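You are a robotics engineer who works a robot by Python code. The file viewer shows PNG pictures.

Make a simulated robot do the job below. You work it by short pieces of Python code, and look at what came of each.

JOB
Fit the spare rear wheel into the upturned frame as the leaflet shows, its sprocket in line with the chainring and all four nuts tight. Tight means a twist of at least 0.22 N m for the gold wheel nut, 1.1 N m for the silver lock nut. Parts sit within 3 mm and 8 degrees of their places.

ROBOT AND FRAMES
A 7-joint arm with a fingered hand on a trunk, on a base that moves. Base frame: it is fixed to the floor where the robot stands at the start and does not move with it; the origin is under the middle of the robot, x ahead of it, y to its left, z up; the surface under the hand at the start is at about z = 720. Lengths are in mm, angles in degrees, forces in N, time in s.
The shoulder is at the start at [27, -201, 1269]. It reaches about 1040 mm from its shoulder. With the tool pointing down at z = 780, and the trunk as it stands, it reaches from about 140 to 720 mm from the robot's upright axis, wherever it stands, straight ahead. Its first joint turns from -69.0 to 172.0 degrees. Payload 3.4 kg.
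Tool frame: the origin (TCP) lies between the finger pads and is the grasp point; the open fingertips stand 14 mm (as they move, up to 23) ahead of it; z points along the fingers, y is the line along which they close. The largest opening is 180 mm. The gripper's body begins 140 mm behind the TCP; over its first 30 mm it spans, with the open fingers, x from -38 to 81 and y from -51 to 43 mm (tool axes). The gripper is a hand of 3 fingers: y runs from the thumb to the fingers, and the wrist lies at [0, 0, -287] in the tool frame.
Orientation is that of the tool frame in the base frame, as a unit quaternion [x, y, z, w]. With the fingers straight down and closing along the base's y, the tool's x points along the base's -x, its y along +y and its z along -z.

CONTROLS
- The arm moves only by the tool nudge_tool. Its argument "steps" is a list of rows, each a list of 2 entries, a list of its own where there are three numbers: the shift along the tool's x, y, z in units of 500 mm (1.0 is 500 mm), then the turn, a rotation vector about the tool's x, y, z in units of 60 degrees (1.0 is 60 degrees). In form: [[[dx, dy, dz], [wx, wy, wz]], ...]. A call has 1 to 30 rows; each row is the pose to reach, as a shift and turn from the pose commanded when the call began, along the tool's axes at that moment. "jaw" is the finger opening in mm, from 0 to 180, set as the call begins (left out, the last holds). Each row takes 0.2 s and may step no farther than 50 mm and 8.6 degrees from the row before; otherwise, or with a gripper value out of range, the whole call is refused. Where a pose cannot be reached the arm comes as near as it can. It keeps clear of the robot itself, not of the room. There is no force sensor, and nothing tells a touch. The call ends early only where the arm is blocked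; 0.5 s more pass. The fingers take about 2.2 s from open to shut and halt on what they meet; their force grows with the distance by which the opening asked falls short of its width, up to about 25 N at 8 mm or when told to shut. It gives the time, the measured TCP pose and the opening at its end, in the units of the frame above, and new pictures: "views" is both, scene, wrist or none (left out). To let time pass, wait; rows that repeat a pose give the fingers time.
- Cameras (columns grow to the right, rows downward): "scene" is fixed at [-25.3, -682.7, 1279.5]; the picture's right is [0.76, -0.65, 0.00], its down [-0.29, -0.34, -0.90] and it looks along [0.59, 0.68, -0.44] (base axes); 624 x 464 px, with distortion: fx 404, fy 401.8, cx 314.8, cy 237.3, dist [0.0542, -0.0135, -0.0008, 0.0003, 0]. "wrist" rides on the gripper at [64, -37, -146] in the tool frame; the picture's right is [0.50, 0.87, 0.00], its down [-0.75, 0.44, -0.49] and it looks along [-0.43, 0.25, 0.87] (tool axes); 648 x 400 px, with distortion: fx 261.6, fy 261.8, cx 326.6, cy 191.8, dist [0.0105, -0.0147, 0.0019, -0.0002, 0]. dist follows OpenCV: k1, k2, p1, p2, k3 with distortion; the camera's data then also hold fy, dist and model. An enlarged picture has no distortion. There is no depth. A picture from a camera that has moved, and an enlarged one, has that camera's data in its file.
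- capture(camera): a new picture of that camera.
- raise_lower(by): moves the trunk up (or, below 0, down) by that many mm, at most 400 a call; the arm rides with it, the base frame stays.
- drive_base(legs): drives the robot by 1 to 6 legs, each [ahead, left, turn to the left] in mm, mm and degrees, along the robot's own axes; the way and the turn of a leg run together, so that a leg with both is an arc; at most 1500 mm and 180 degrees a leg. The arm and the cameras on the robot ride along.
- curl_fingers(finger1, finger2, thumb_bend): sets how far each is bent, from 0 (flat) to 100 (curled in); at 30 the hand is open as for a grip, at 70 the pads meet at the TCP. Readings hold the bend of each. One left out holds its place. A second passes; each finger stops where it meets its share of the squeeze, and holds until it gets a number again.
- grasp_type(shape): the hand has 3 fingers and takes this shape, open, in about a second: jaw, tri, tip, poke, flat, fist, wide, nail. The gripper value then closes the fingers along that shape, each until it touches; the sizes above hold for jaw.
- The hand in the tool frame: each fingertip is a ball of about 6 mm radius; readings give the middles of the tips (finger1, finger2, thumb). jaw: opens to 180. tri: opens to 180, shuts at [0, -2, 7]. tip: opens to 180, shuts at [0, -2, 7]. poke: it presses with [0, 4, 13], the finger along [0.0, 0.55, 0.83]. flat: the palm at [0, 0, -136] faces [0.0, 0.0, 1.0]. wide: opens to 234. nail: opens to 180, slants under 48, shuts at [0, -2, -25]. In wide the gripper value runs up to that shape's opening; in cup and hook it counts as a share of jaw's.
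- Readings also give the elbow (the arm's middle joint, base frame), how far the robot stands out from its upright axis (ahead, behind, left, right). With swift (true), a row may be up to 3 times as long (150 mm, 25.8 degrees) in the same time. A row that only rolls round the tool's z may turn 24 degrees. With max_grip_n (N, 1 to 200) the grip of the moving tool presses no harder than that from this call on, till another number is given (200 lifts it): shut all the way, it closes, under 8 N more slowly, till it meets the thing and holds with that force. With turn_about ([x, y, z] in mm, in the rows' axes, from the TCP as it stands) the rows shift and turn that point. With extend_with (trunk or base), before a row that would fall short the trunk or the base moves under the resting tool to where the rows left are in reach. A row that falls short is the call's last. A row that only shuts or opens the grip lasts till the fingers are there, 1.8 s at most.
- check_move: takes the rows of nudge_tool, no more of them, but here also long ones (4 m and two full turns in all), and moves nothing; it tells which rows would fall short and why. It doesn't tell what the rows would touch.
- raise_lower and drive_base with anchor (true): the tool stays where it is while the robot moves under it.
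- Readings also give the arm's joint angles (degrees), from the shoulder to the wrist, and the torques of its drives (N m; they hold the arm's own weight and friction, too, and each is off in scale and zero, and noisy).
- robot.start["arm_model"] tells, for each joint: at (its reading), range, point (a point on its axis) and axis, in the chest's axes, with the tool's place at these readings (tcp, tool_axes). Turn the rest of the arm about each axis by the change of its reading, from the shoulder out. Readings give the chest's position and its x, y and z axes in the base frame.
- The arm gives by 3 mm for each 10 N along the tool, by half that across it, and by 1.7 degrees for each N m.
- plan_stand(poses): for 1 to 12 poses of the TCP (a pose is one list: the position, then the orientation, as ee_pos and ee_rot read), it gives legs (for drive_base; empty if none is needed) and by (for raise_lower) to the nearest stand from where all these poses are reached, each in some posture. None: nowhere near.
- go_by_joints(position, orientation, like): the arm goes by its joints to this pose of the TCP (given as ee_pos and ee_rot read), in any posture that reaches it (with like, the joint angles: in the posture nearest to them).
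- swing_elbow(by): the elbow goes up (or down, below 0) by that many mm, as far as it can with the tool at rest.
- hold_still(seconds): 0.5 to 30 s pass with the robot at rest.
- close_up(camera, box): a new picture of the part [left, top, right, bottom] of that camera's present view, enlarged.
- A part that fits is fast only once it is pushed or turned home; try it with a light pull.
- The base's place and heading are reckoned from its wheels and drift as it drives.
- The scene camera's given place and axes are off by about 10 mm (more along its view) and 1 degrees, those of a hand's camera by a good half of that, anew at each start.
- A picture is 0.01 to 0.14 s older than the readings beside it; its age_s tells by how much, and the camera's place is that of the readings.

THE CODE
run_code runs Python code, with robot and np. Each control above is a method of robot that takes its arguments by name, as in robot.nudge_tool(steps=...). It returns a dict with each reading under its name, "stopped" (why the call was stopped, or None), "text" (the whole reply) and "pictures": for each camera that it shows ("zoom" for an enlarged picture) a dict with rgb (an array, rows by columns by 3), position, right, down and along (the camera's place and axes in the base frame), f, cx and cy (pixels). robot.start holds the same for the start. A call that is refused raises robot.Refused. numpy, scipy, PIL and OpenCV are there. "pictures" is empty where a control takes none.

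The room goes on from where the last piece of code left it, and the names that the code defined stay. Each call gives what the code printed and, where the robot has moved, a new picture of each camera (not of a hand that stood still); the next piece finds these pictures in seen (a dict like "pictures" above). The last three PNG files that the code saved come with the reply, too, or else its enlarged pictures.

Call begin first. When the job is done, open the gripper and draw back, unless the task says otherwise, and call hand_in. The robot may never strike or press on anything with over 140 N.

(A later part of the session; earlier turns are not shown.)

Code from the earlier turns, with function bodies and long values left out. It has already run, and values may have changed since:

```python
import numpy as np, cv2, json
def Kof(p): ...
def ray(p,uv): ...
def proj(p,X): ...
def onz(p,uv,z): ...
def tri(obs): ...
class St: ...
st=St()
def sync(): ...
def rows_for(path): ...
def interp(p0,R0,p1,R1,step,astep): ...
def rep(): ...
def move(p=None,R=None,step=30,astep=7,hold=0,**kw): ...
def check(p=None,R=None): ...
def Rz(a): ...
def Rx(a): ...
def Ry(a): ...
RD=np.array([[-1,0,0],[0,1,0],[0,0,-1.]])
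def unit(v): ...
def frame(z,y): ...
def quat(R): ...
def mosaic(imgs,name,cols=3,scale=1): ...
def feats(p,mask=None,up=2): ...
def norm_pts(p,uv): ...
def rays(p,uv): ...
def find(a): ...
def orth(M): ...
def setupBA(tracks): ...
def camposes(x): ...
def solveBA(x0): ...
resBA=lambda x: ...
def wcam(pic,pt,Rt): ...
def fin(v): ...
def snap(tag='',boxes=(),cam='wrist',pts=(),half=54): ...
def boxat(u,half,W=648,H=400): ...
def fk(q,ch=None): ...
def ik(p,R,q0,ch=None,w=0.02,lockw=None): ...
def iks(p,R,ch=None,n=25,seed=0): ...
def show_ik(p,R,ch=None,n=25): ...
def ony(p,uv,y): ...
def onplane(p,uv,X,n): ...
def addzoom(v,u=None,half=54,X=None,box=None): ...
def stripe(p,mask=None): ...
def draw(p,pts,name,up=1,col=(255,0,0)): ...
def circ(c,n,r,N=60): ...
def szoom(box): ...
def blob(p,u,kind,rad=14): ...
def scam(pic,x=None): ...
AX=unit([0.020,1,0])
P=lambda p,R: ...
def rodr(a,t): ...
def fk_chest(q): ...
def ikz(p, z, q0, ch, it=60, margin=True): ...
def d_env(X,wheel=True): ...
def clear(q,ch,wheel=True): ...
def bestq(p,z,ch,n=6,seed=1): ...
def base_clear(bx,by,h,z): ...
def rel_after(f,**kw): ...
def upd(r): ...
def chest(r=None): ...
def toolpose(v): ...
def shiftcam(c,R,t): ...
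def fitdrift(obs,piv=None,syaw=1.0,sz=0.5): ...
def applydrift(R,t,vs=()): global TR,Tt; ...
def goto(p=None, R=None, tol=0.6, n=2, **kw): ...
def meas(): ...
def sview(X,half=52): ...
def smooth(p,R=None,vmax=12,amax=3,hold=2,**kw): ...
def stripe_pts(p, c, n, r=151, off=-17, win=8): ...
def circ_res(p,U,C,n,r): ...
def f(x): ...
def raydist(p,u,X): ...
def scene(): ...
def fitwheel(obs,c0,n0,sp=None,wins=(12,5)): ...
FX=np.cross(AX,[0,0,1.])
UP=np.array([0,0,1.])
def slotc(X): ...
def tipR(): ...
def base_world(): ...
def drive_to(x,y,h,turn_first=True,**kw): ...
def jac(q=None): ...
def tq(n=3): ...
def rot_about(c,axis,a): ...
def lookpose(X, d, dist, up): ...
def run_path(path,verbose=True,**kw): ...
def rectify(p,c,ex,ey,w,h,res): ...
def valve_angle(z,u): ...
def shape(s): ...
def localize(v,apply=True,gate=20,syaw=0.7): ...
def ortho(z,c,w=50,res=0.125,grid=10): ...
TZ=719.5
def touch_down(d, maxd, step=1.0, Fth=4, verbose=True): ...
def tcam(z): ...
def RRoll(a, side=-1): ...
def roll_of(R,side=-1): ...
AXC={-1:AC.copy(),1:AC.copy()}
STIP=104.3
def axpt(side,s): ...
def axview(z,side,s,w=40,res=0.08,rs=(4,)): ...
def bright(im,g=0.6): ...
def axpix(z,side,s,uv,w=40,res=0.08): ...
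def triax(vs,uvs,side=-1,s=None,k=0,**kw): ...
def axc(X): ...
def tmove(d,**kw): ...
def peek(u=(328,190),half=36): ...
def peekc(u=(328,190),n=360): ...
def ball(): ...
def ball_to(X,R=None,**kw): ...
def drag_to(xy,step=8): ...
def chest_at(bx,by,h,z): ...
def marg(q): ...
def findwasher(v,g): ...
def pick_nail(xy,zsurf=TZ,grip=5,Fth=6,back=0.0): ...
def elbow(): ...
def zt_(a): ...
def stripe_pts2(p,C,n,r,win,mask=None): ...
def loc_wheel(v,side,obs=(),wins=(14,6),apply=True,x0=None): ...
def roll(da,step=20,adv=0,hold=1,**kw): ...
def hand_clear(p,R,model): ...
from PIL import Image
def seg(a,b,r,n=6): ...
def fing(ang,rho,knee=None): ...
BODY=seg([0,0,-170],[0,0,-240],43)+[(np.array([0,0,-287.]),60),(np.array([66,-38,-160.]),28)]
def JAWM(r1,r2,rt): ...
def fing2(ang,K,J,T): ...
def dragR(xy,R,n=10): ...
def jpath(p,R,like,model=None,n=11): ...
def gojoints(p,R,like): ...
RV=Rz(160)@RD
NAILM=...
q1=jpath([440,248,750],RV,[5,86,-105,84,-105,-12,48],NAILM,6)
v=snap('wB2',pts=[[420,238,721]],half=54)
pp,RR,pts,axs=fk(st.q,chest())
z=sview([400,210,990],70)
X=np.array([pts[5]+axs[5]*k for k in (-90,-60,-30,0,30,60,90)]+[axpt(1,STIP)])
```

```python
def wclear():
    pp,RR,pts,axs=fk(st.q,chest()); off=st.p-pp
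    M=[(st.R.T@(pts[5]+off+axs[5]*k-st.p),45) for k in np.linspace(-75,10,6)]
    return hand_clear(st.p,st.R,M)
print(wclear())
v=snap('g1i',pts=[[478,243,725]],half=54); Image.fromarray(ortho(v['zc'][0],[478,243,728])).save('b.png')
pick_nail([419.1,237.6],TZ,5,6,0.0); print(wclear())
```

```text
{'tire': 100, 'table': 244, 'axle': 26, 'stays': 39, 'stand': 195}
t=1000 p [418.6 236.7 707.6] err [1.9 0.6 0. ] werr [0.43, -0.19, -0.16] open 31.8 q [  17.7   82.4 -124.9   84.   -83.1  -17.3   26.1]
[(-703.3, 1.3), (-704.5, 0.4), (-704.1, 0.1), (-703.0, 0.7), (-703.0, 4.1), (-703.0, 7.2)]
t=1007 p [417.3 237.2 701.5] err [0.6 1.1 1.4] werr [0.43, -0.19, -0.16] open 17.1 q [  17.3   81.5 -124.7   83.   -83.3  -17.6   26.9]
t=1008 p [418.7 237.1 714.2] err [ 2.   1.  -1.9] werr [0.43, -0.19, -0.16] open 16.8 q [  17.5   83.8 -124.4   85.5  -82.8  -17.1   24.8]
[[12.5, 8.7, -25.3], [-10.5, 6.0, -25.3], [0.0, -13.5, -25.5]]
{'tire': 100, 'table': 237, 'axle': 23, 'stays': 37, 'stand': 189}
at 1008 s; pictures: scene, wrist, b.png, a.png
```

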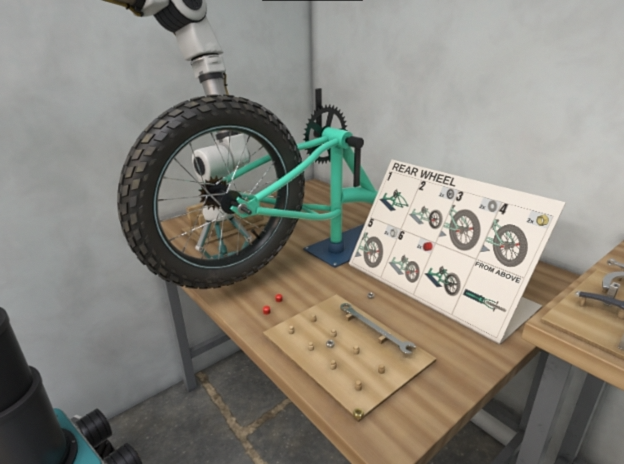

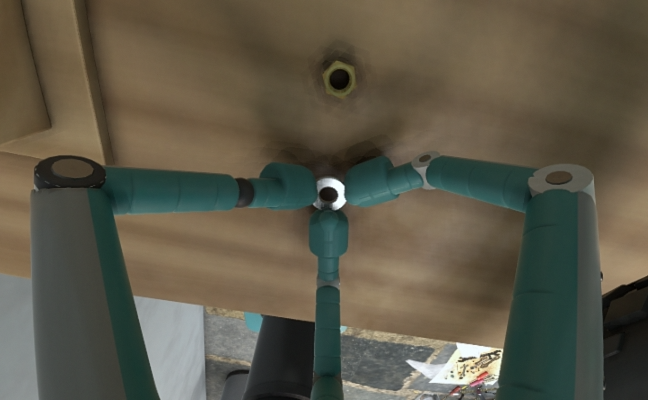

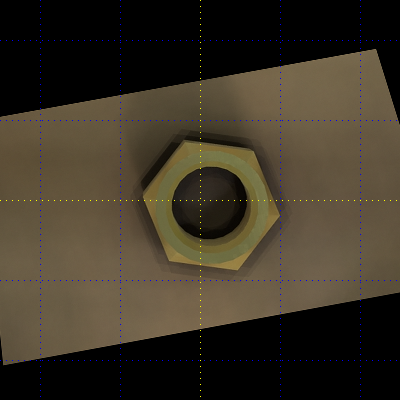

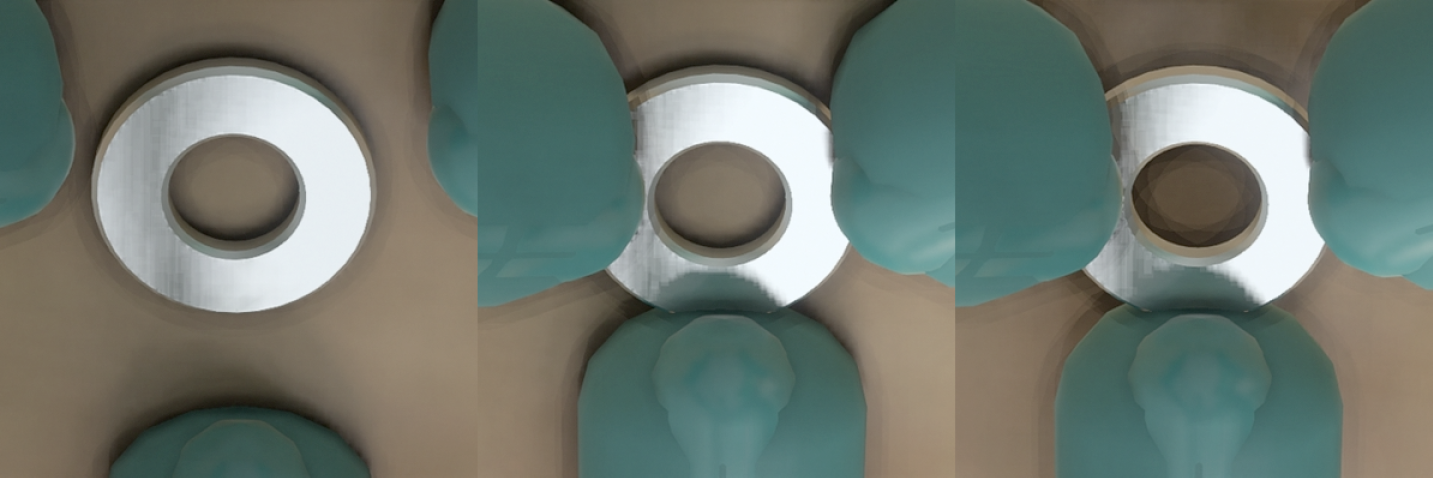

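```python
def circum(T):
    T=np.array(T)[:,:2]; A=2*(T[1:]-T[0]); b=(T[1:]**2).sum(1)-(T[0]**2).sum(); c=np.linalg.solve(A,b); return c,np.linalg.norm(T[0]-c)
c,rr=circum(st.r['fingertips']); print(c,rr)
off=st.R@np.r_[c,0]
goto([477.3-off[0],241.6-off[1],714],step=12)
v=snap('wB3',boxes=[boxat((328,196),40)])
Image.fromarray(v['z'][0]['rgb']).save('a.png')
mosaic([ortho(v['zc'][0],[477.3,241.6,727.5],30,0.06,5),ortho(v['zc'][0],[477.3,241.6,st.p[2]+19.8],30,0.06,5)],'b.png',2,1); print(st.r['fingertips'])
```

```text
[1.9 0.1] 13.70124498705001
t=1011 p [475.9 241.4 714.9] err [-0.4  0.9 -2.1] werr [0.34, -0.06, -0.05] open 15.3 q [  23.3   83.6 -126.7   77.3 -113.9  -14.8   57.2]
[[14.3, 8.4, -25.2], [-8.8, 6.5, -24.6], [-0.6, -14.3, -25.5]]
at 1011 s; pictures: scene, wrist, a.png, b.png
```

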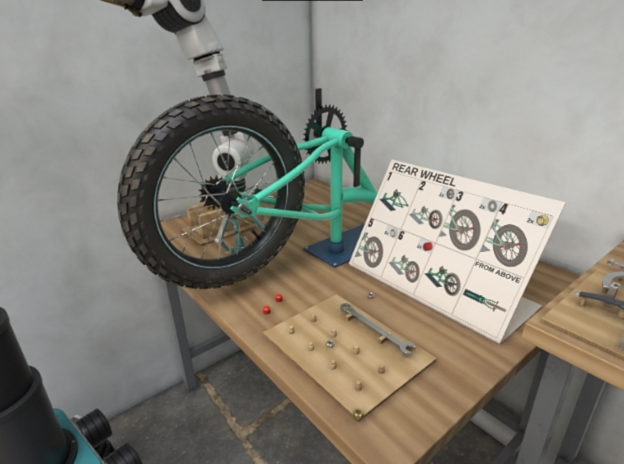

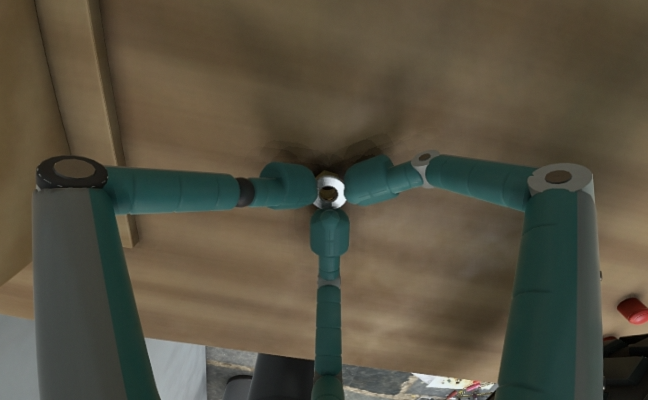

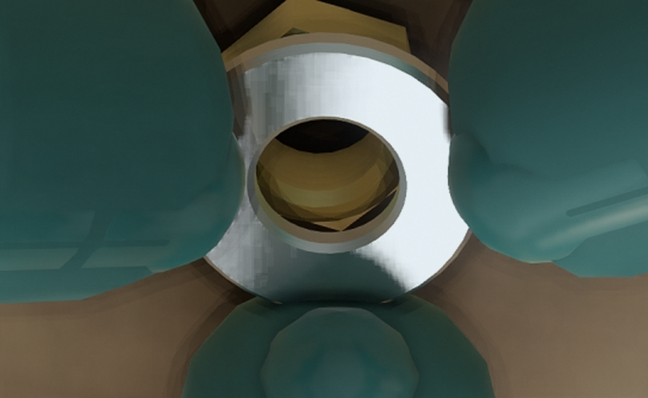

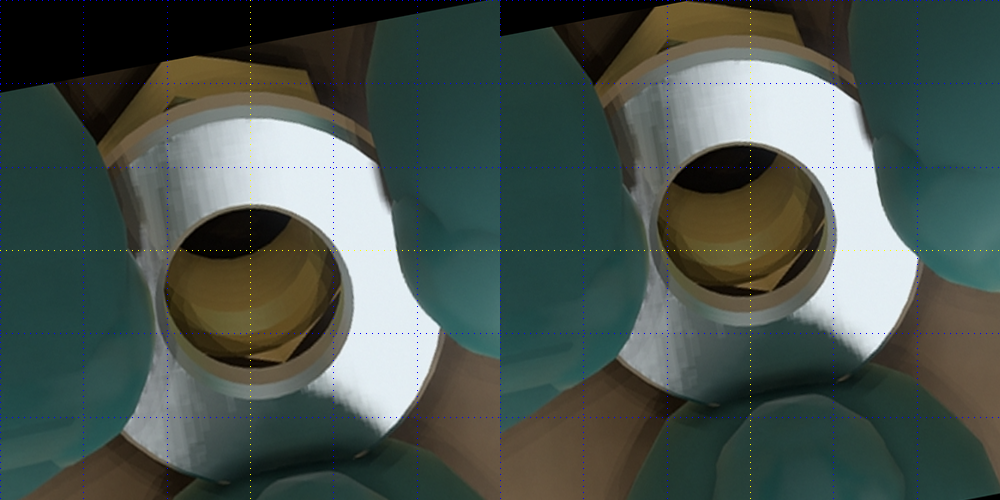

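```python
move(st.cp+[-0.6,0,-4.0],step=2,hold=2); 
if st.p[2]>711.8: move(st.cp+[0,0,-(st.p[2]-711)],hold=1)
a=peekc((328,200),398)
move(jaw=32,hold=6); b=peekc((328,200),398)
v=snap('wB4',boxes=[boxat((328,196),54)])
mosaic([a,b,ortho(v['zc'][0],[477.3,241.6,729.5],40,0.1,5)],'a.png',3,1)
```

```text
t=1012 p [475.9 242.3 712.3] err [ 0.2  1.8 -0.7] werr [0.34, -0.06, -0.05] open 15.3 q [  22.9   83.  -126.6   76.7 -113.5  -15.    57.2]
t=1013 p [476.2 242.  710.8] err [ 0.5  1.5 -0.9] werr [0.34, -0.06, -0.05] open 15.3 q [  22.7   82.8 -126.6   76.4 -113.5  -15.2   57.4]
t=1015 p [476.1 241.9 710.8] err [ 0.4  1.4 -0.9] werr [0.34, -0.06, -0.05] open 32.1 q [  22.7   82.8 -126.6   76.4 -113.5  -15.2   57.4]
at 1015 s; pictures: scene, wrist, a.png
```

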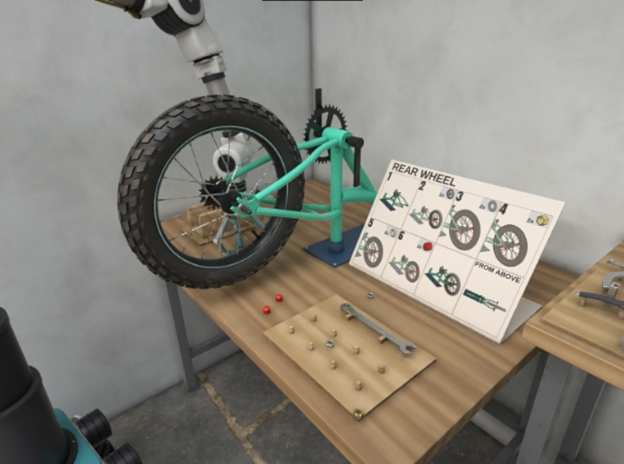

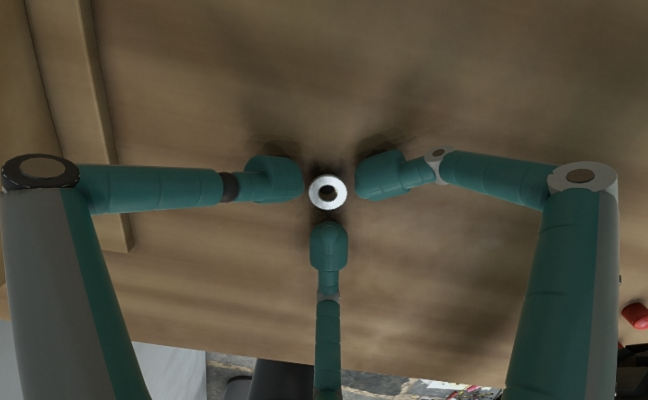

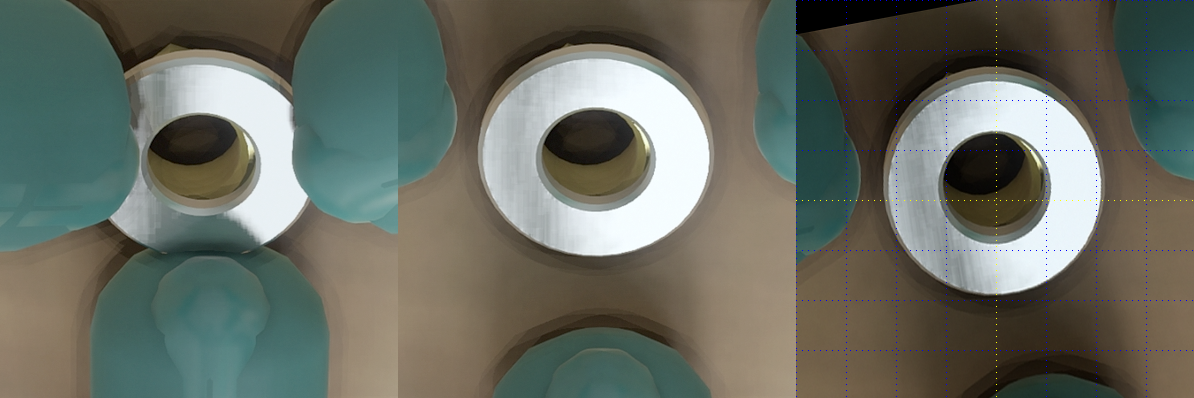

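```python
goto([478.5,241.8,706.2],step=3,tol=0.5,n=3)
move(jaw=0,max_grip_n=12,hold=8); a=peekc((328,200),398); print(st.r['fingertips'])
move(st.cp+[0,0,12],step=6,hold=2); b=peekc((328,200),398); print(st.r['fingertips'])
upd(robot.hold_still(seconds=6)); c=peekc((328,200),398); print(st.r['fingertips'],circum(st.r['fingertips']))
mosaic([a,b,c],'a.png',3,1.1)
```

```text
t=1018 p [478.9 240.7 704.9] err [ 0.5 -0.5 -2.1] werr [0.34, -0.06, -0.05] open 32.1 q [  22.6   81.8 -126.9   75.1 -114.1  -15.6   58.7]
t=1021 p [478.9 240.8 704.9] err [ 0.5 -0.4 -2.1] werr [0.34, -0.06, -0.05] open 17.9 q [  22.6   81.8 -126.9   75.1 -114.1  -15.6   58.7]
[[12.5, 7.1, -24.3], [-10.9, 6.0, -26.0], [-1.0, -15.6, -26.3]]
t=1022 p [478.7 241.  718.9] err [ 0.3 -0.2 -0.1] werr [0.32, -0.17, -0.05] open 17.9 q [  23.9   84.1 -127.    77.5 -115.6  -14.6   58.7]
[[12.5, 7.1, -24.3], [-10.9, 6.0, -26.0], [-1.0, -15.6, -26.3]]
[[12.7, 7.8, -26.1], [-10.5, 7.1, -26.9], [-1.0, -15.6, -26.3]] (array([ 1.4, -1.3]), np.float64(14.52048355802918))
at 1028 s; pictures: scene, wrist, a.png
```

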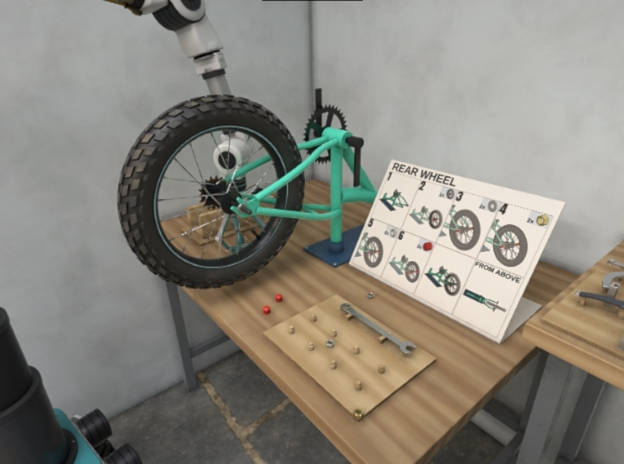

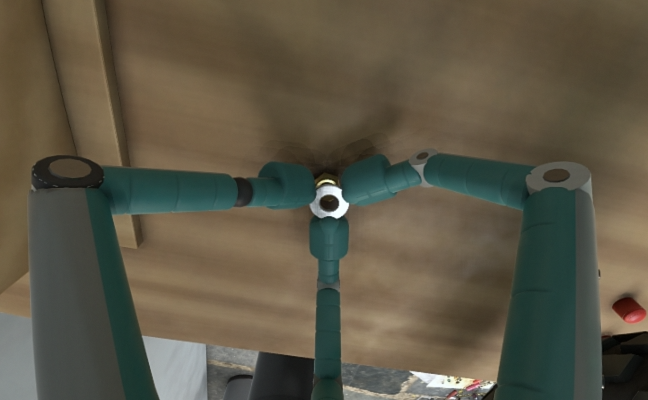

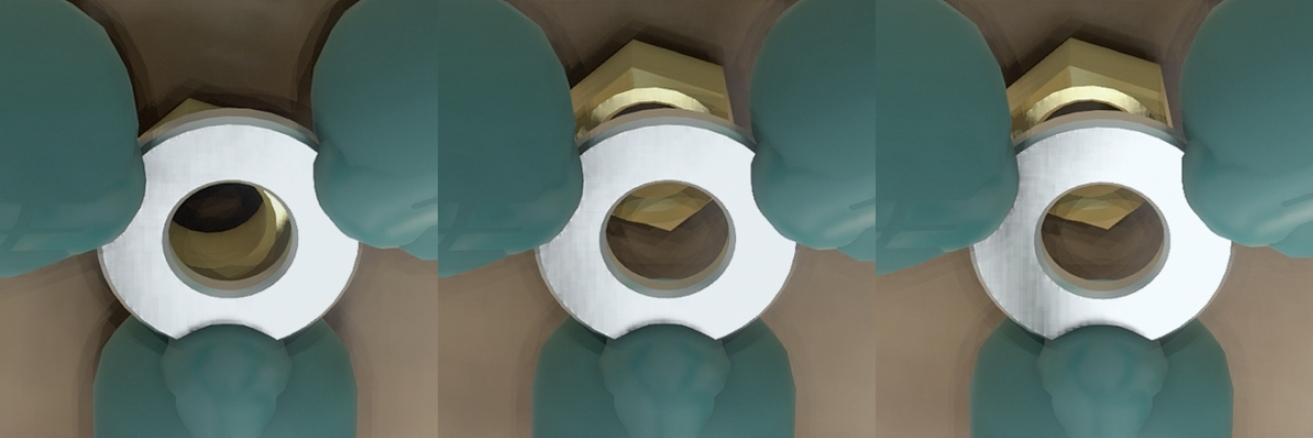

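```python
print(roll_of(Rx(-90)@RV,1))
move([470,255,800],step=20,hold=0); print(wclear())
move([440,275,880],Rx(-25)@RV,step=20,astep=4); print(wclear(),clear(st.q,chest()))
move([400,275,950],Rx(-55)@RV,step=20,astep=4,hold=1); print(wclear(),clear(st.q,chest()),elbow().round(0),st.r['fingertips'])
```

```text
20.003682447349945
t=1030 p [467.3 253.1 799.3] err [-2.7 -1.9 -0.7] werr [0.32, -0.17, -0.29] open 18.2 q [  18.3   99.1 -110.2   95.5 -142.5   -3.4   78.1]
{'tire': 96, 'table': 322, 'axle': 113, 'stays': 77, 'stand': 246}
STOPPED None ['out of reach, approached as far as the arm can: row 6 (row 6: joint 1, 5 at its end (1 is at the shoulder); short by 13.0 mm and 5.0 degrees)']
t=1033 p [449.6 266.9 856.6] err [0. 0. 0.] werr [0.0, 0.0, 0.0] open 17.3 q [ -66.8  118.4  -35.8  106.9 -164.7   -2.6  125.6]
{'tire': 191, 'table': 361, 'axle': 191, 'stays': 183, 'stand': 267} (np.float64(31.268933121953637), (2, 'wall'))
STOPPED None ['out of reach, approached as far as the arm can: row 1 (row 1: joint 1, 5 at its end (1 is at the shoulder); short by 9.0 mm and 4.0 degrees)']
t=1033 p [447.8 268.6 859.2] err [0. 0. 0.] werr [0.0, 0.0, 0.0] open 17.4 q [ -66.5  118.5  -36.2  107.1 -164.5   -2.6  125.5]
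{'tire': 193, 'table': 364, 'axle': 193, 'stays': 187, 'stand': 269} (np.float64(31.1997682008531), (2, 'wall')) [ 379.  488. 1463.] [[12.7, 7.8, -26.1], [-12.0, 5.8, -25.6], [0.7, -14.4, -25.8]]
at 1033 s; pictures: scene, wrist
```

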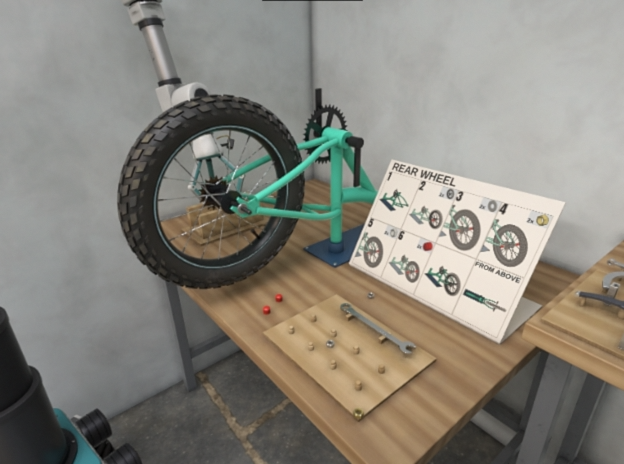

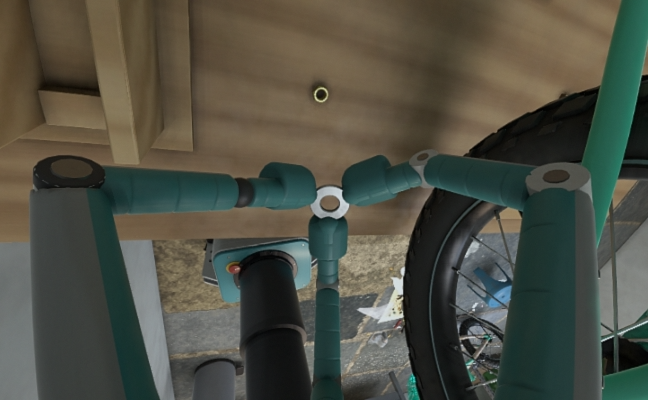

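```python
q1=jpath([430,280,880],Rx(-35)@RV,[0,100,-80,92,-70,35,15],NAILM,9)
```

```text
target [ -0.4 100.2 -74.8  94.  -76.4  50.8  15.6] 0.0
0.0 [448. 265. 860.] [ 0.  -0.3 -1. ] [ 384.  487. 1462.] 31.0 {'tire': 120, 'table': 155, 'axle': 75, 'stays': 68, 'stand': 84}
0.1 [487. 295. 862.] [ 0.1 -0.2 -1. ] [ 395.  466. 1478.] 50.0 {'tire': 138, 'table': 158, 'axle': 103, 'stays': 94, 'stand': 80}
0.2 [521. 309. 870.] [ 0.3 -0.1 -0.9] [ 405.  444. 1489.] 71.0 {'tire': 150, 'table': 161, 'axle': 125, 'stays': 109, 'stand': 87}
0.4 [545. 310. 878.] [ 0.3 -0.2 -0.9] [ 414.  421. 1494.] 92.0 {'tire': 154, 'table': 164, 'axle': 137, 'stays': 110, 'stand': 95}
0.5 [554. 300. 883.] [ 0.4 -0.2 -0.9] [ 422.  400. 1494.] 113.0 {'tire': 151, 'table': 167, 'axle': 138, 'stays': 106, 'stand': 99}
0.6 [546. 287. 885.] [ 0.4 -0.3 -0.9] [ 429.  380. 1490.] 125.0 {'tire': 145, 'table': 169, 'axle': 128, 'stays': 98, 'stand': 99}
0.8 [521. 275. 883.] [ 0.3 -0.4 -0.8] [ 435.  363. 1482.] 130.0 {'tire': 143, 'table': 170, 'axle': 113, 'stays': 93, 'stand': 95}
0.9 [481. 272. 880.] [ 0.2 -0.5 -0.8] [ 440.  349. 1470.] 140.0 {'tire': 149, 'table': 164, 'axle': 102, 'stays': 97, 'stand': 87}
1.0 [430. 280. 880.] [-0.  -0.6 -0.8] [ 444.  339. 1456.] 130.0 {'tire': 169, 'table': 157, 'axle': 106, 'stays': 108, 'stand': 78}
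at 1033 s; pictures: none, as the robot has not moved
```

```python
gojoints([430,280,880],Rx(-35)@RV,q1); print(elbow().round(0),st.r['fingertips'],st.r['opening'])
def smove(p,R=None,**kw):
    move(p,R,**kw)
    if st.fail: raise RuntimeError('fell short')
    c=clear(st.q,chest()); print('  clear',round(c[0]),c[1],'elbow',elbow().round(0))
if st.q[5]>20:
    smove([400,270,945],Rx(-62)@RV,step=20,astep=4)
    smove(axpt(1,125),RRoll(20,1),step=20,astep=4,hold=1)
v=snap('L1',boxes=[boxat((328,205),54)]); Image.fromarray(v['z'][0]['rgb']).save('a.png')
```

```text
Traceback (most recent call last):
  File "code161", line 2, in <module>
    gojoints([430,280,880],Rx(-35)@RV,q1); print(elbow().round(0),st.r['fingertips'],st.r['opening'])
    ~~~~~~~~^^^^^^^^^^^^^^^^^^^^^^^^^^^^^
  File "code144", line 10, in gojoints
    return rel_after(robot.go_by_joints,position=[float(x) for x in pr],orientation=[float(x) for x in Rot.from_matrix(Rr).as_quat()],like=[float(x) for x in like])
  File "code26", line 5, in rel_after
    r=upd(f(**kw)); sync(); print(r['stopped'],r['robot x, y, heading'],r['chest position'],r['stands out']); rep(); return r
          ~^^^^^^
Refused: it found no way there; nothing moved
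at 1033 s; pictures: scene, wrist
```

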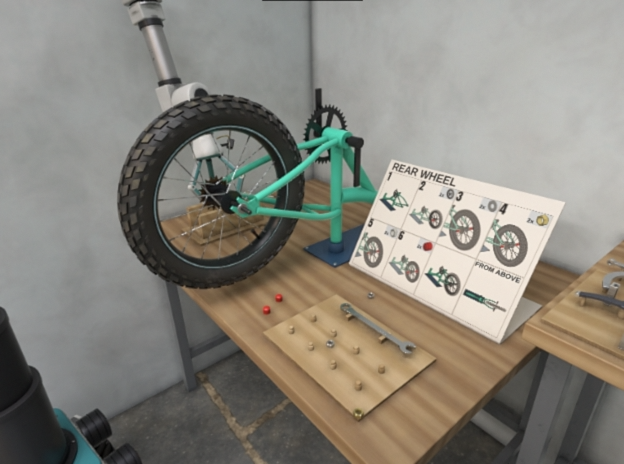

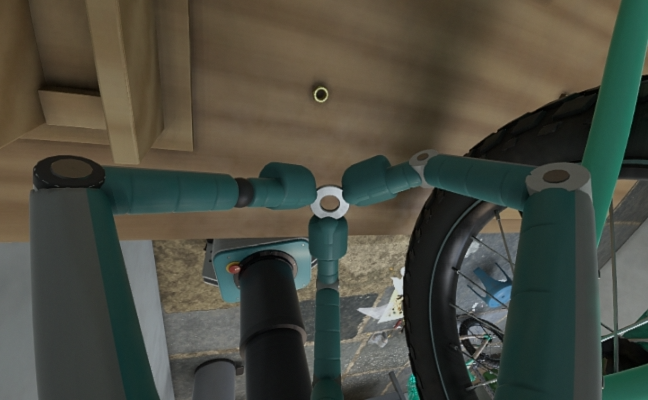

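```python
def smove(p,R=None,**kw):
    move(p,R,**kw)
    if st.fail: raise RuntimeError('fell short')
    c=clear(st.q,chest()); print('  clear',round(c[0]),c[1],'elbow',elbow().round(0))
def goq(q,model=NAILM,dry=False):
    ch=chest(); p0,R0,_,_=fk(st.q,ch); p,R,_,_=fk(np.array(q,float),ch); p=p+(st.p-p0)
    worst={}
    for t in np.linspace(0,1,11):
        qq=st.q+(np.array(q)-st.q)*t; pp,RR,pts,_=fk(qq,ch); h=hand_clear(pp,RR,model); h['arm']=round(clear(qq,ch)[0])
        for k in h: worst[k]=min(worst.get(k,1e9),h[k])
    print('to',p.round(0),R[:,2].round(2),worst)
    if dry or min(worst.values())<20: return False
    try: gojoints(p,R,q); print(elbow().round(0)); return True
    except robot.Refused as e: print('refused',e); return False
goq([-45,112,-48,104,-80,15,35])
```

```text
to [427. 314. 863.] [ 0.1 -0.3 -0.9] {'tire': 120, 'table': 155, 'axle': 75, 'stays': 68, 'stand': 73, 'arm': 31}
refused it found no way there; nothing moved
at 1033 s; pictures: scene, wrist
```

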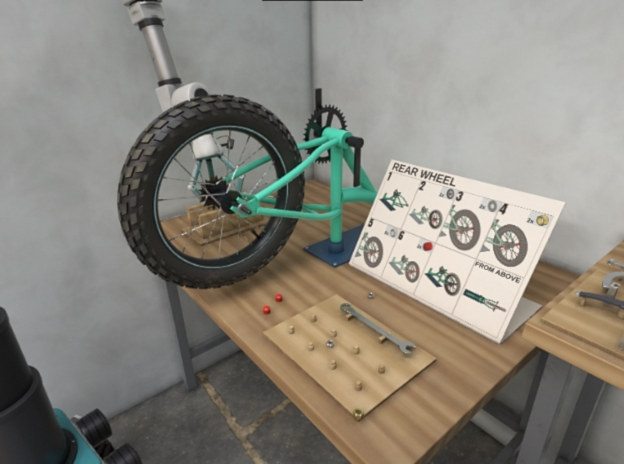

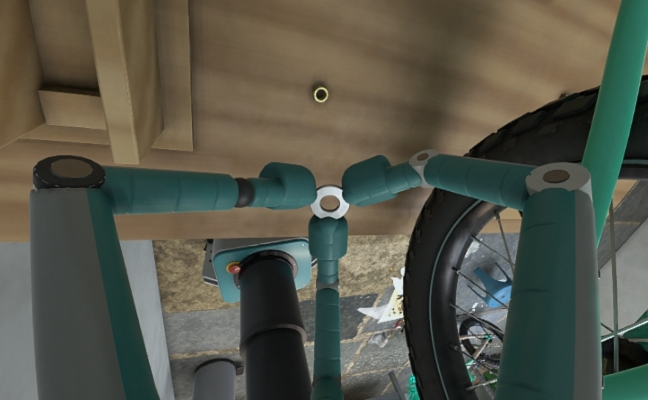

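```python
move([458,262,835],Rx(-10)@RV,step=8,astep=2,hold=1); print(elbow().round(0))
qt=st.q.copy(); qt[0]+=15; qt[2]-=13; qt[6]+=qt[4]+80; qt[4]=-80; qt[5]=15
print(qt); goq(qt)
```

```text
t=1035 p [458.4 259.6 834.2] err [ 0.4 -2.4 -0.8] werr [-0.45, 0.16, 0.08] open 17.4 q [ -54.8  108.5  -43.6  104.1 -164.6   -0.2  116.3]
[ 410.  425. 1461.]
[-39.8 108.5 -56.6 104.1 -80.   15.   31.7]
to [426. 255. 861.] [ 0.1 -0.4 -0.9] {'tire': 100, 'table': 134, 'axle': 70, 'stays': 46, 'stand': 73, 'arm': 71}
refused it found no way there; nothing moved
at 1035 s; pictures: scene, wrist
```

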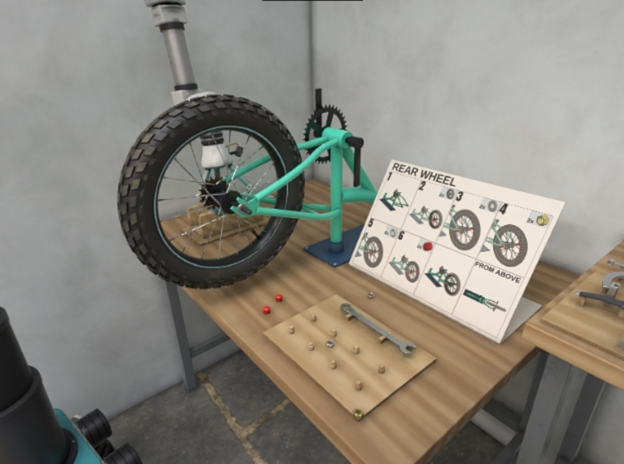

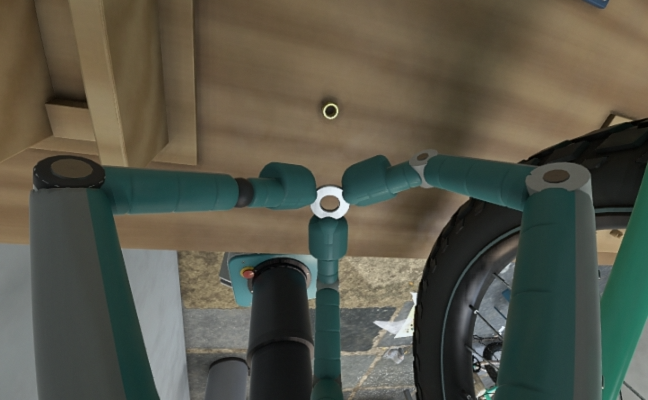

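```python
def followq(q,model=NAILM,dq=3,dry=False,minc=20,**kw):
    ch=chest(); q0=st.q.copy(); q=np.array(q,float); p0,R0,_,_=fk(q0,ch); dp=st.cp-p0; dR=R0.T@st.cR
    n=int(np.ceil(np.abs(q-q0).max()/dq)); path=[]; worst={}
    for i in range(1,n+1):
        qq=q0+(q-q0)*i/n; pp,RR,_,_=fk(qq,ch); path.append((pp+dp,RR@dR))
        h=hand_clear(pp,RR,model); h['arm']=round(clear(qq,ch)[0])
        for k in h: worst[k]=min(worst.get(k,1e9),h[k])
    print('to',path[-1][0].round(0),path[-1][1][:,2].round(2),worst)
    if dry or min(worst.values())<minc: return False
    run_path(path+[path[-1]],**kw); print(elbow().round(0)); return not st.fail
qt=st.q.copy(); qt[5]=15; qt[4]=-150; qt[6]-=15; followq(qt,dq=2)
```

```text
to [516. 254. 847.] [ 0.3 -0.2 -0.9] {'tire': 96, 'table': 133, 'axle': 76, 'stays': 47, 'stand': 73, 'arm': 67}
t=1038 p [517.3 251.6 844.8] err [ 1.6 -2.  -1.9] werr [-0.19, 0.26, 0.09] open 17.4 q [ -53.9  107.8  -44.1  103.3 -148.5   14.6   98.9]
[ 415.  423. 1466.]
at 1038 s; pictures: scene, wrist
```

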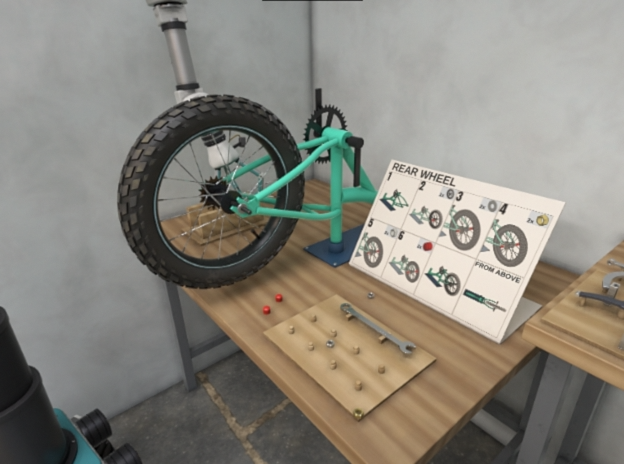

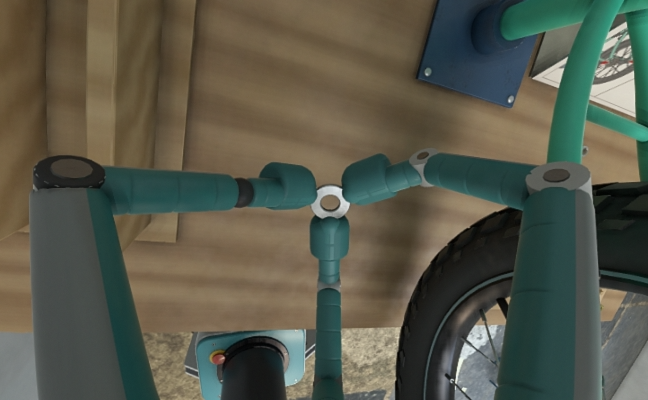

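```python
q1,e=ik(np.array([470,275,885.]),Rx(-38)@Ry(-10)@RV,np.array([-30,104,-55,96,-90,40,35.]),chest()); print(q1.round(),e)
followq(q1,dq=3)
```

```text
[-28. 101. -50.  93. -85.  51.  24.] 0.0035931038215612013
to [471. 279. 885.] [ 0.2 -0.6 -0.8] {'tire': 101, 'table': 138, 'axle': 94, 'stays': 60, 'stand': 82, 'arm': 71}
t=1043 p [471.1 278.  885.8] err [ 0.2 -1.1  0.8] werr [0.07, 0.41, -0.11] open 18.2 q [-41.8 104.7 -40.9  93.9 -80.2  46.   23.9]
[ 420.  399. 1465.]
at 1043 s; pictures: scene, wrist
```

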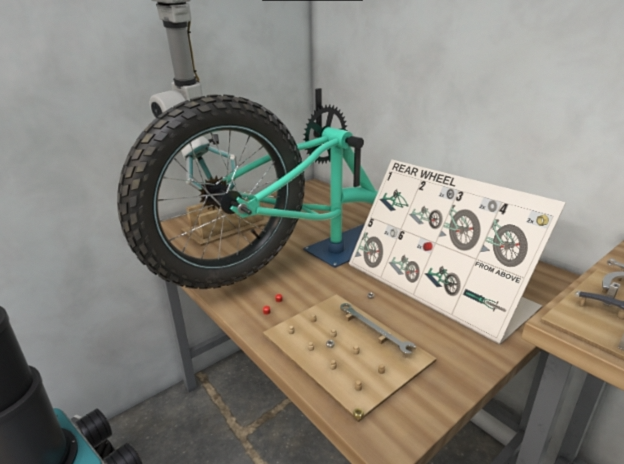

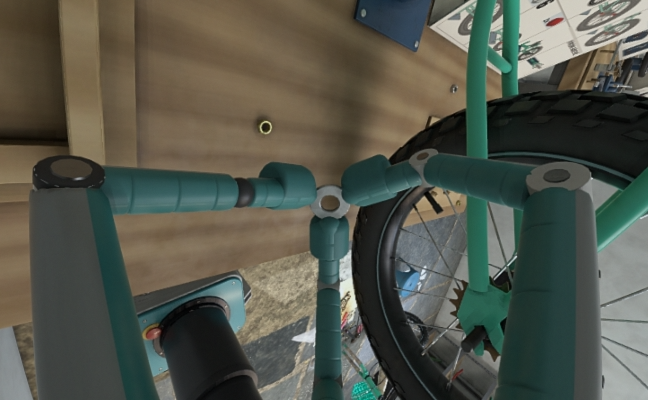

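```python
smove([420,240,935],Rx(-58)@RV,step=20,astep=4)
smove([380,215,960],Rx(-76)@RV,step=20,astep=4)
smove(axpt(1,112),RRoll(20,1),step=20,astep=4,hold=1)
v=snap('L1',boxes=[boxat((328,195),54)]); Image.fromarray(v['z'][0]['rgb']).save('a.png')
```

```text
t=1045 p [420.7 239.  934.8] err [ 0.7 -1.  -0.2] werr [-0.23, 0.2, -0.27] open 18.1 q [-44.8  98.5 -31.1  89.  -73.5  73.3  17. ]
  clear 94 (3, 'wall') elbow [ 431.  378. 1432.]
t=1046 p [381.8 213.8 959.6] err [ 1.8 -1.2 -0.4] werr [-0.14, 0.17, -0.24] open 18.1 q [-34.9  78.4 -22.4  84.7 -92.3 108.   24.2]
  clear 85 (3, 'wall') elbow [ 433.  306. 1329.]
t=1048 p [360.8 187.3 969.2] err [ 2.  -1.8 -0.5] werr [0.1, 0.13, -0.12] open 18.1 q [-12.9  74.3 -50.5  78.1 -89.  114.9  25.2]
  clear 104 (3, 'wall') elbow [ 419.  320. 1292.]
at 1048 s; pictures: scene, wrist, a.png
```

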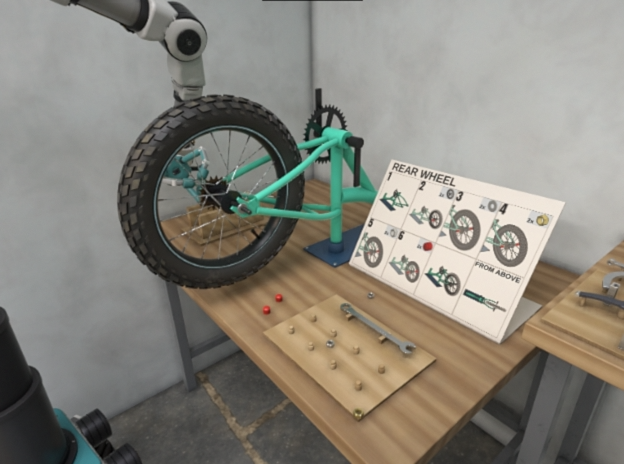

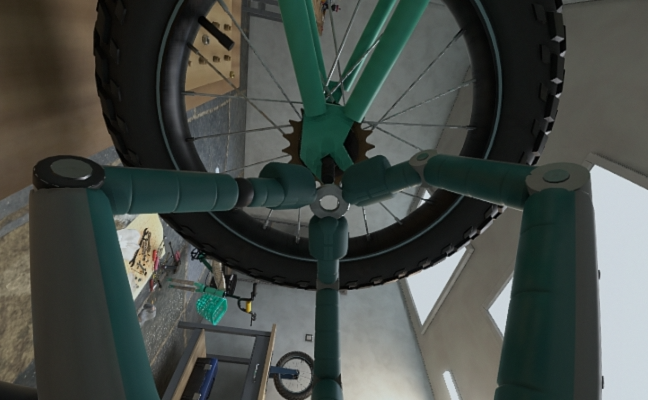

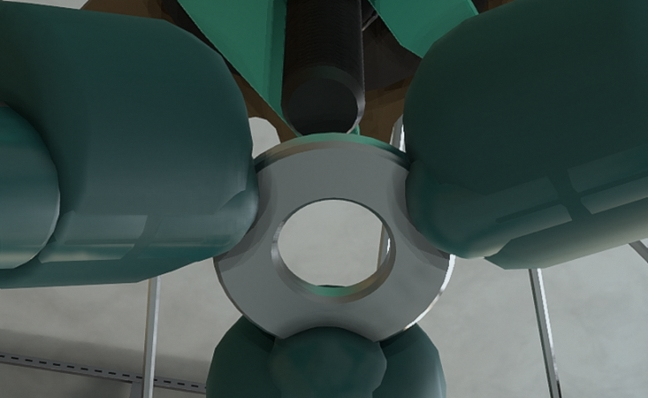

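```python
tmove([0,0,-8],hold=1)
cp,cR=st.cp.copy(),st.cR.copy()
rel_after(robot.swing_elbow,by=40); print(elbow().round(0),clear(st.q,chest()))
```

```text
t=1049 p [361.6 196.5 969.7] err [ 2.6 -0.6 -0. ] werr [0.11, 0.21, -0.2] open 17.9 q [ -9.5  74.3 -53.5  77.2 -88.5 115.4  24.9]
None [-142.7, 224.5, 97.7] [-133.8, 224.6, 1421.3] [272.0, 280.0, 270.0, 662.0]
t=1051 p [359.5 198.  970.5] err [0. 0. 0.] werr [0.0, 0.0, 0.0] open 17.9 q [  40.1   75.3 -118.5   77.3  -73.1  102.2   22.6]
[ 410.  397. 1317.] (np.float64(93.83287025215554), (3, 'wall'))
at 1051 s; pictures: scene, wrist
```

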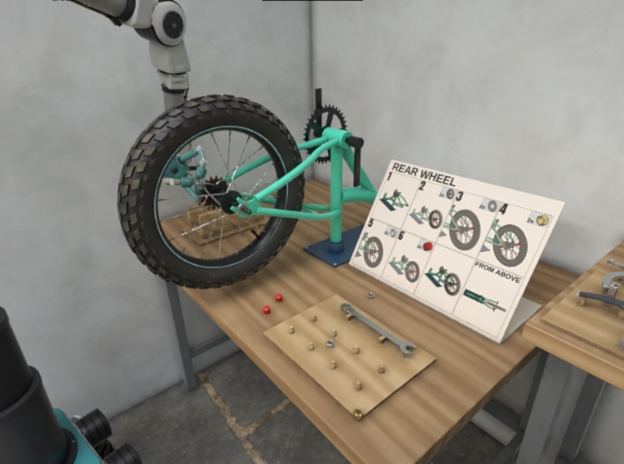

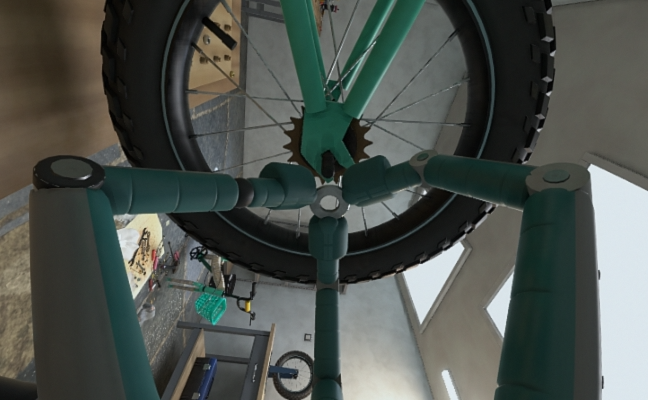

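```python
def edgefit(z,C,n,r,free=None,arc=None,sign=0,span=1.5,vis=None,fitr=False):
    # fit a circle of radius r (normal n) to image edges; centre moves in its plane
    g=cv2.GaussianBlur(np.sqrt(cv2.cvtColor(z['rgb'],cv2.COLOR_RGB2GRAY).astype(np.float32)+4),(0,0),1.0)
    from scipy.ndimage import map_coordinates
    n=unit(n); e1=unit(z['right']-n*(z['right']@n)); e2=np.cross(n,e1); e2*=np.sign(e2@z['down'])
    t=np.radians(np.arange(0,360,5) if arc is None else np.array(arc,float)); D=np.outer(np.cos(t),e1)+np.outer(np.sin(t),e2)
    def score(x):
        c=C+e1*x[0]+e2*x[1]; rr=r+(x[2] if fitr else 0)
        a=proj(z,c+D*(rr+0.12)); b=proj(z,c+D*(rr-0.12))
        d=map_coordinates(g,a[:,::-1].T,order=1,mode='nearest')-map_coordinates(g,b[:,::-1].T,order=1,mode='nearest')
        d=np.abs(d) if sign==0 else np.maximum(sign*d,0)
        return -np.sqrt(d+0.01).mean()
    best=min(((score([a,b,0]),a,b) for a in np.arange(-span,span+.01,0.15) for b in np.arange(-span,span+.01,0.15)))
    from scipy.optimize import minimize
    s=minimize(score,[best[1],best[2],0],method='Nelder-Mead',options=dict(xatol=0.01,fatol=1e-4,initial_simplex=np.array([best[1],best[2],0])+np.r_[np.zeros((1,3)),np.eye(3)*0.1]))
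    return C+e1*s.x[0]+e2*s.x[1],r+(s.x[2] if fitr else 0),-s.fun
goto(axpt(1,116),RRoll(20,1),step=10)
VL=[]
for da in (0,90,-180):
    if da: roll(da,hold=2,verbose=False)
    VL.append(snap('L2',boxes=[boxat((328,185),54)])); print(st.q,VL[-1]['tp'].round(1))
roll(90,hold=2)
mosaic([bright(axview(w['zc'][0],1,107.5,20,0.05,(3.9,)),0.6) for w in VL],'a.png',3,1)
```

```text
t=1052 p [359.3 192.6 969.7] err [ 0.5 -0.6 -0. ] werr [-0.1, 0.21, 0.09] open 17.9 q [  39.6   75.3 -118.5   77.7  -73.   101.6   22.9]
[  39.6   75.3 -118.5   77.7  -73.   101.6   22.9] [359.  193.  969.5]
[  43.4   75.2 -123.5   78.2  -71.8  100.5  112.8] [358.4 191.8 968.3]
[  37.5   75.5 -115.9   77.6  -73.5  101.9  -66.7] [359.9 191.4 968.1]
t=1058 p [359.2 191.2 969.5] err [ 0.4 -2.  -0.2] werr [0.03, -0.28, -0.22] open 17.8 q [  39.7   75.3 -118.8   77.7  -72.8  101.2   23.2]
at 1058 s; pictures: scene, wrist, a.png
```

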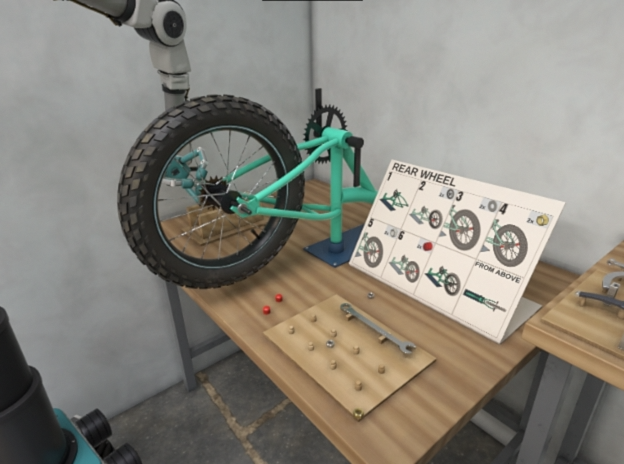

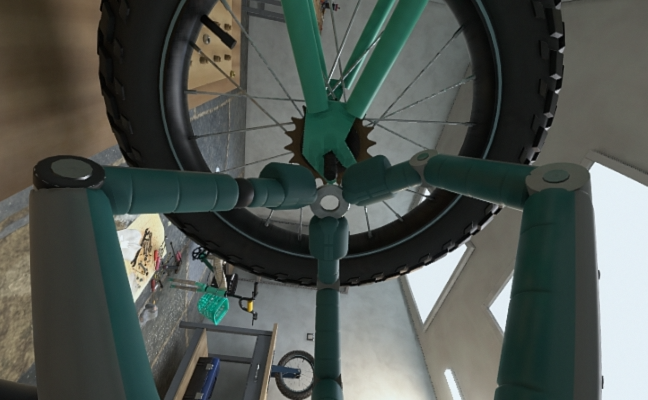

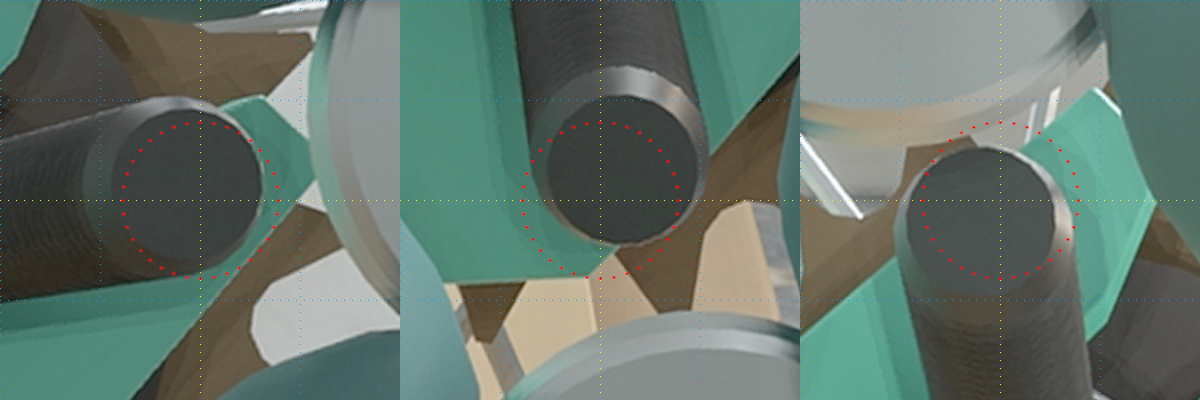

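```python
X=triax(VL,[(187,184),(222,170),(181,219)],side=1,s=107.5,w=20,res=0.05); print(X)
X=X[0] if isinstance(X,tuple) else X
print(axc(X)-axc(axpt(1,107.5)))
zt=tcam(VL[0]['z'][0])
for zz in (-23.5,-24.5,-25.5):
    C0=onplane(zt,proj(zt,[1.4,-1.3,-24.5]),np.array([0,0,zz]),np.array([0,0,1.]))
    print(zz,[np.round(a,2) for a in edgefit(zt,C0,[0,0,1],5.5,fitr=True,span=2)],[np.round(a,2) for a in edgefit(zt,C0,[0,0,1],10.85,fitr=True,span=2,arc=list(range(15,60,3))+list(range(125,165,3))+list(range(240,305,3)))])
im=rectify(zt,[0,0,-24.5],unit([0.5,0.866,0]),unit([-0.866,0.5,0]),30,30,0.04); im=bright(im,0.7).copy()
for k in range(0,750,125): im[k,::6]=(255,255,0); im[::6,k]=(255,255,0)
Image.fromarray(im).save('a.png')
```

```text
(array([358.5, 182.8, 970.3]), [0.4, 1.2, 1.3])
[-0.1  0.6 -1.9]
-23.5 [array([ -0.2,   1. , -23.5]), np.float64(4.77), np.float64(1.23)] [array([ -0.1,   1. , -23.5]), np.float64(11.43), np.float64(1.32)]
-24.5 [array([  1.5,   0.2, -24.5]), np.float64(5.69), np.float64(0.7)] [array([  0.4,   0.9, -24.5]), np.float64(11.42), np.float64(1.37)]
-25.5 [array([  2. ,  -0.1, -25.5]), np.float64(5.65), np.float64(0.71)] [array([  0.9,   0.4, -25.5]), np.float64(11.24), np.float64(1.32)]
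at 1058 s; pictures: a.png
```

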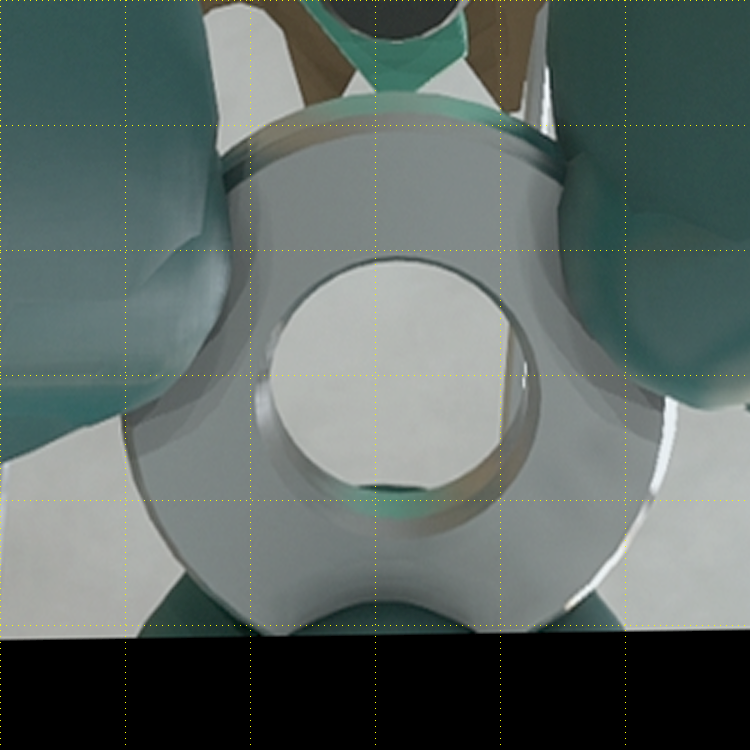

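```python
AXC[1]=AXC[1]+FX*(-0.1)+UP*0.6; STL=106.0
ER=unit([0.5,0.866,0]); ED=unit([-0.866,0.5,0])
def tview(zt,zz,c=(0,0),w=24,res=0.05,rs=(),g=0.7):
    C=ER*c[0]+ED*c[1]+np.array([0,0,zz]); im=bright(rectify(zt,C,ER,ED,w,w,res),g).copy(); n=im.shape[0]
    for k in np.arange(-10,10.1,2 if w<=16 else 5):
        i=int(round((k+w/2)/res))
        if 0<=i<n: im[i,::8]=(255,255,0) if k==0 else (0,120,255); im[::8,i]=(255,255,0) if k==0 else (0,120,255)
    for r in rs:
        for t in np.linspace(0,2*np.pi,36,endpoint=False): cv2.circle(im,(int(16*(n/2+r/res*np.cos(t))),int(16*(n/2+r/res*np.sin(t)))),12,(255,0,0),-1,cv2.LINE_AA,4)
    return im
def sof(p,side): return (np.array(p)-AXC[side])@AX*side
EW=(0.9,0.0); RA=RRoll(20,1); ew=ER*EW[0]+ED*EW[1]
goto(axpt(1,100)-RA@ew,RA,step=8)
goto(axpt(1,86.5)-RA@ew,RA,step=3,tol=0.5)
v=snap('L3',boxes=[boxat((329,200),40)]); zt=tcam(v['z'][0]); s=sof(v['tp'],1); print(s,sof(st.p,1),axc(v['tp']+RA@ew)-axc(axpt(1,s)))
mosaic([tview(zt,s-STL,EW,16,0.035,(3.85,)),tview(zt,-26,EW,16,0.035,(5.65,))],'a.png',2,1)
```

```text
t=1060 p [359.8 176.7 969.1] err [ 0.9 -2.5 -1.2] werr [0.1, -0.19, -0.12] open 17.8 q [  38.5   75.9 -119.1   78.9  -73.    99.6   23.5]
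t=1062 p [358.8 163.7 969.8] err [ 0.8 -1.4 -2.1] werr [0.1, -0.19, -0.12] open 18.1 q [  37.5   76.6 -119.3   80.3  -73.3   98.1   23.9]
86.61922675616735 86.54533247936149 [ 0.4  0.1 -0. ]
at 1062 s; pictures: scene, wrist, a.png
```

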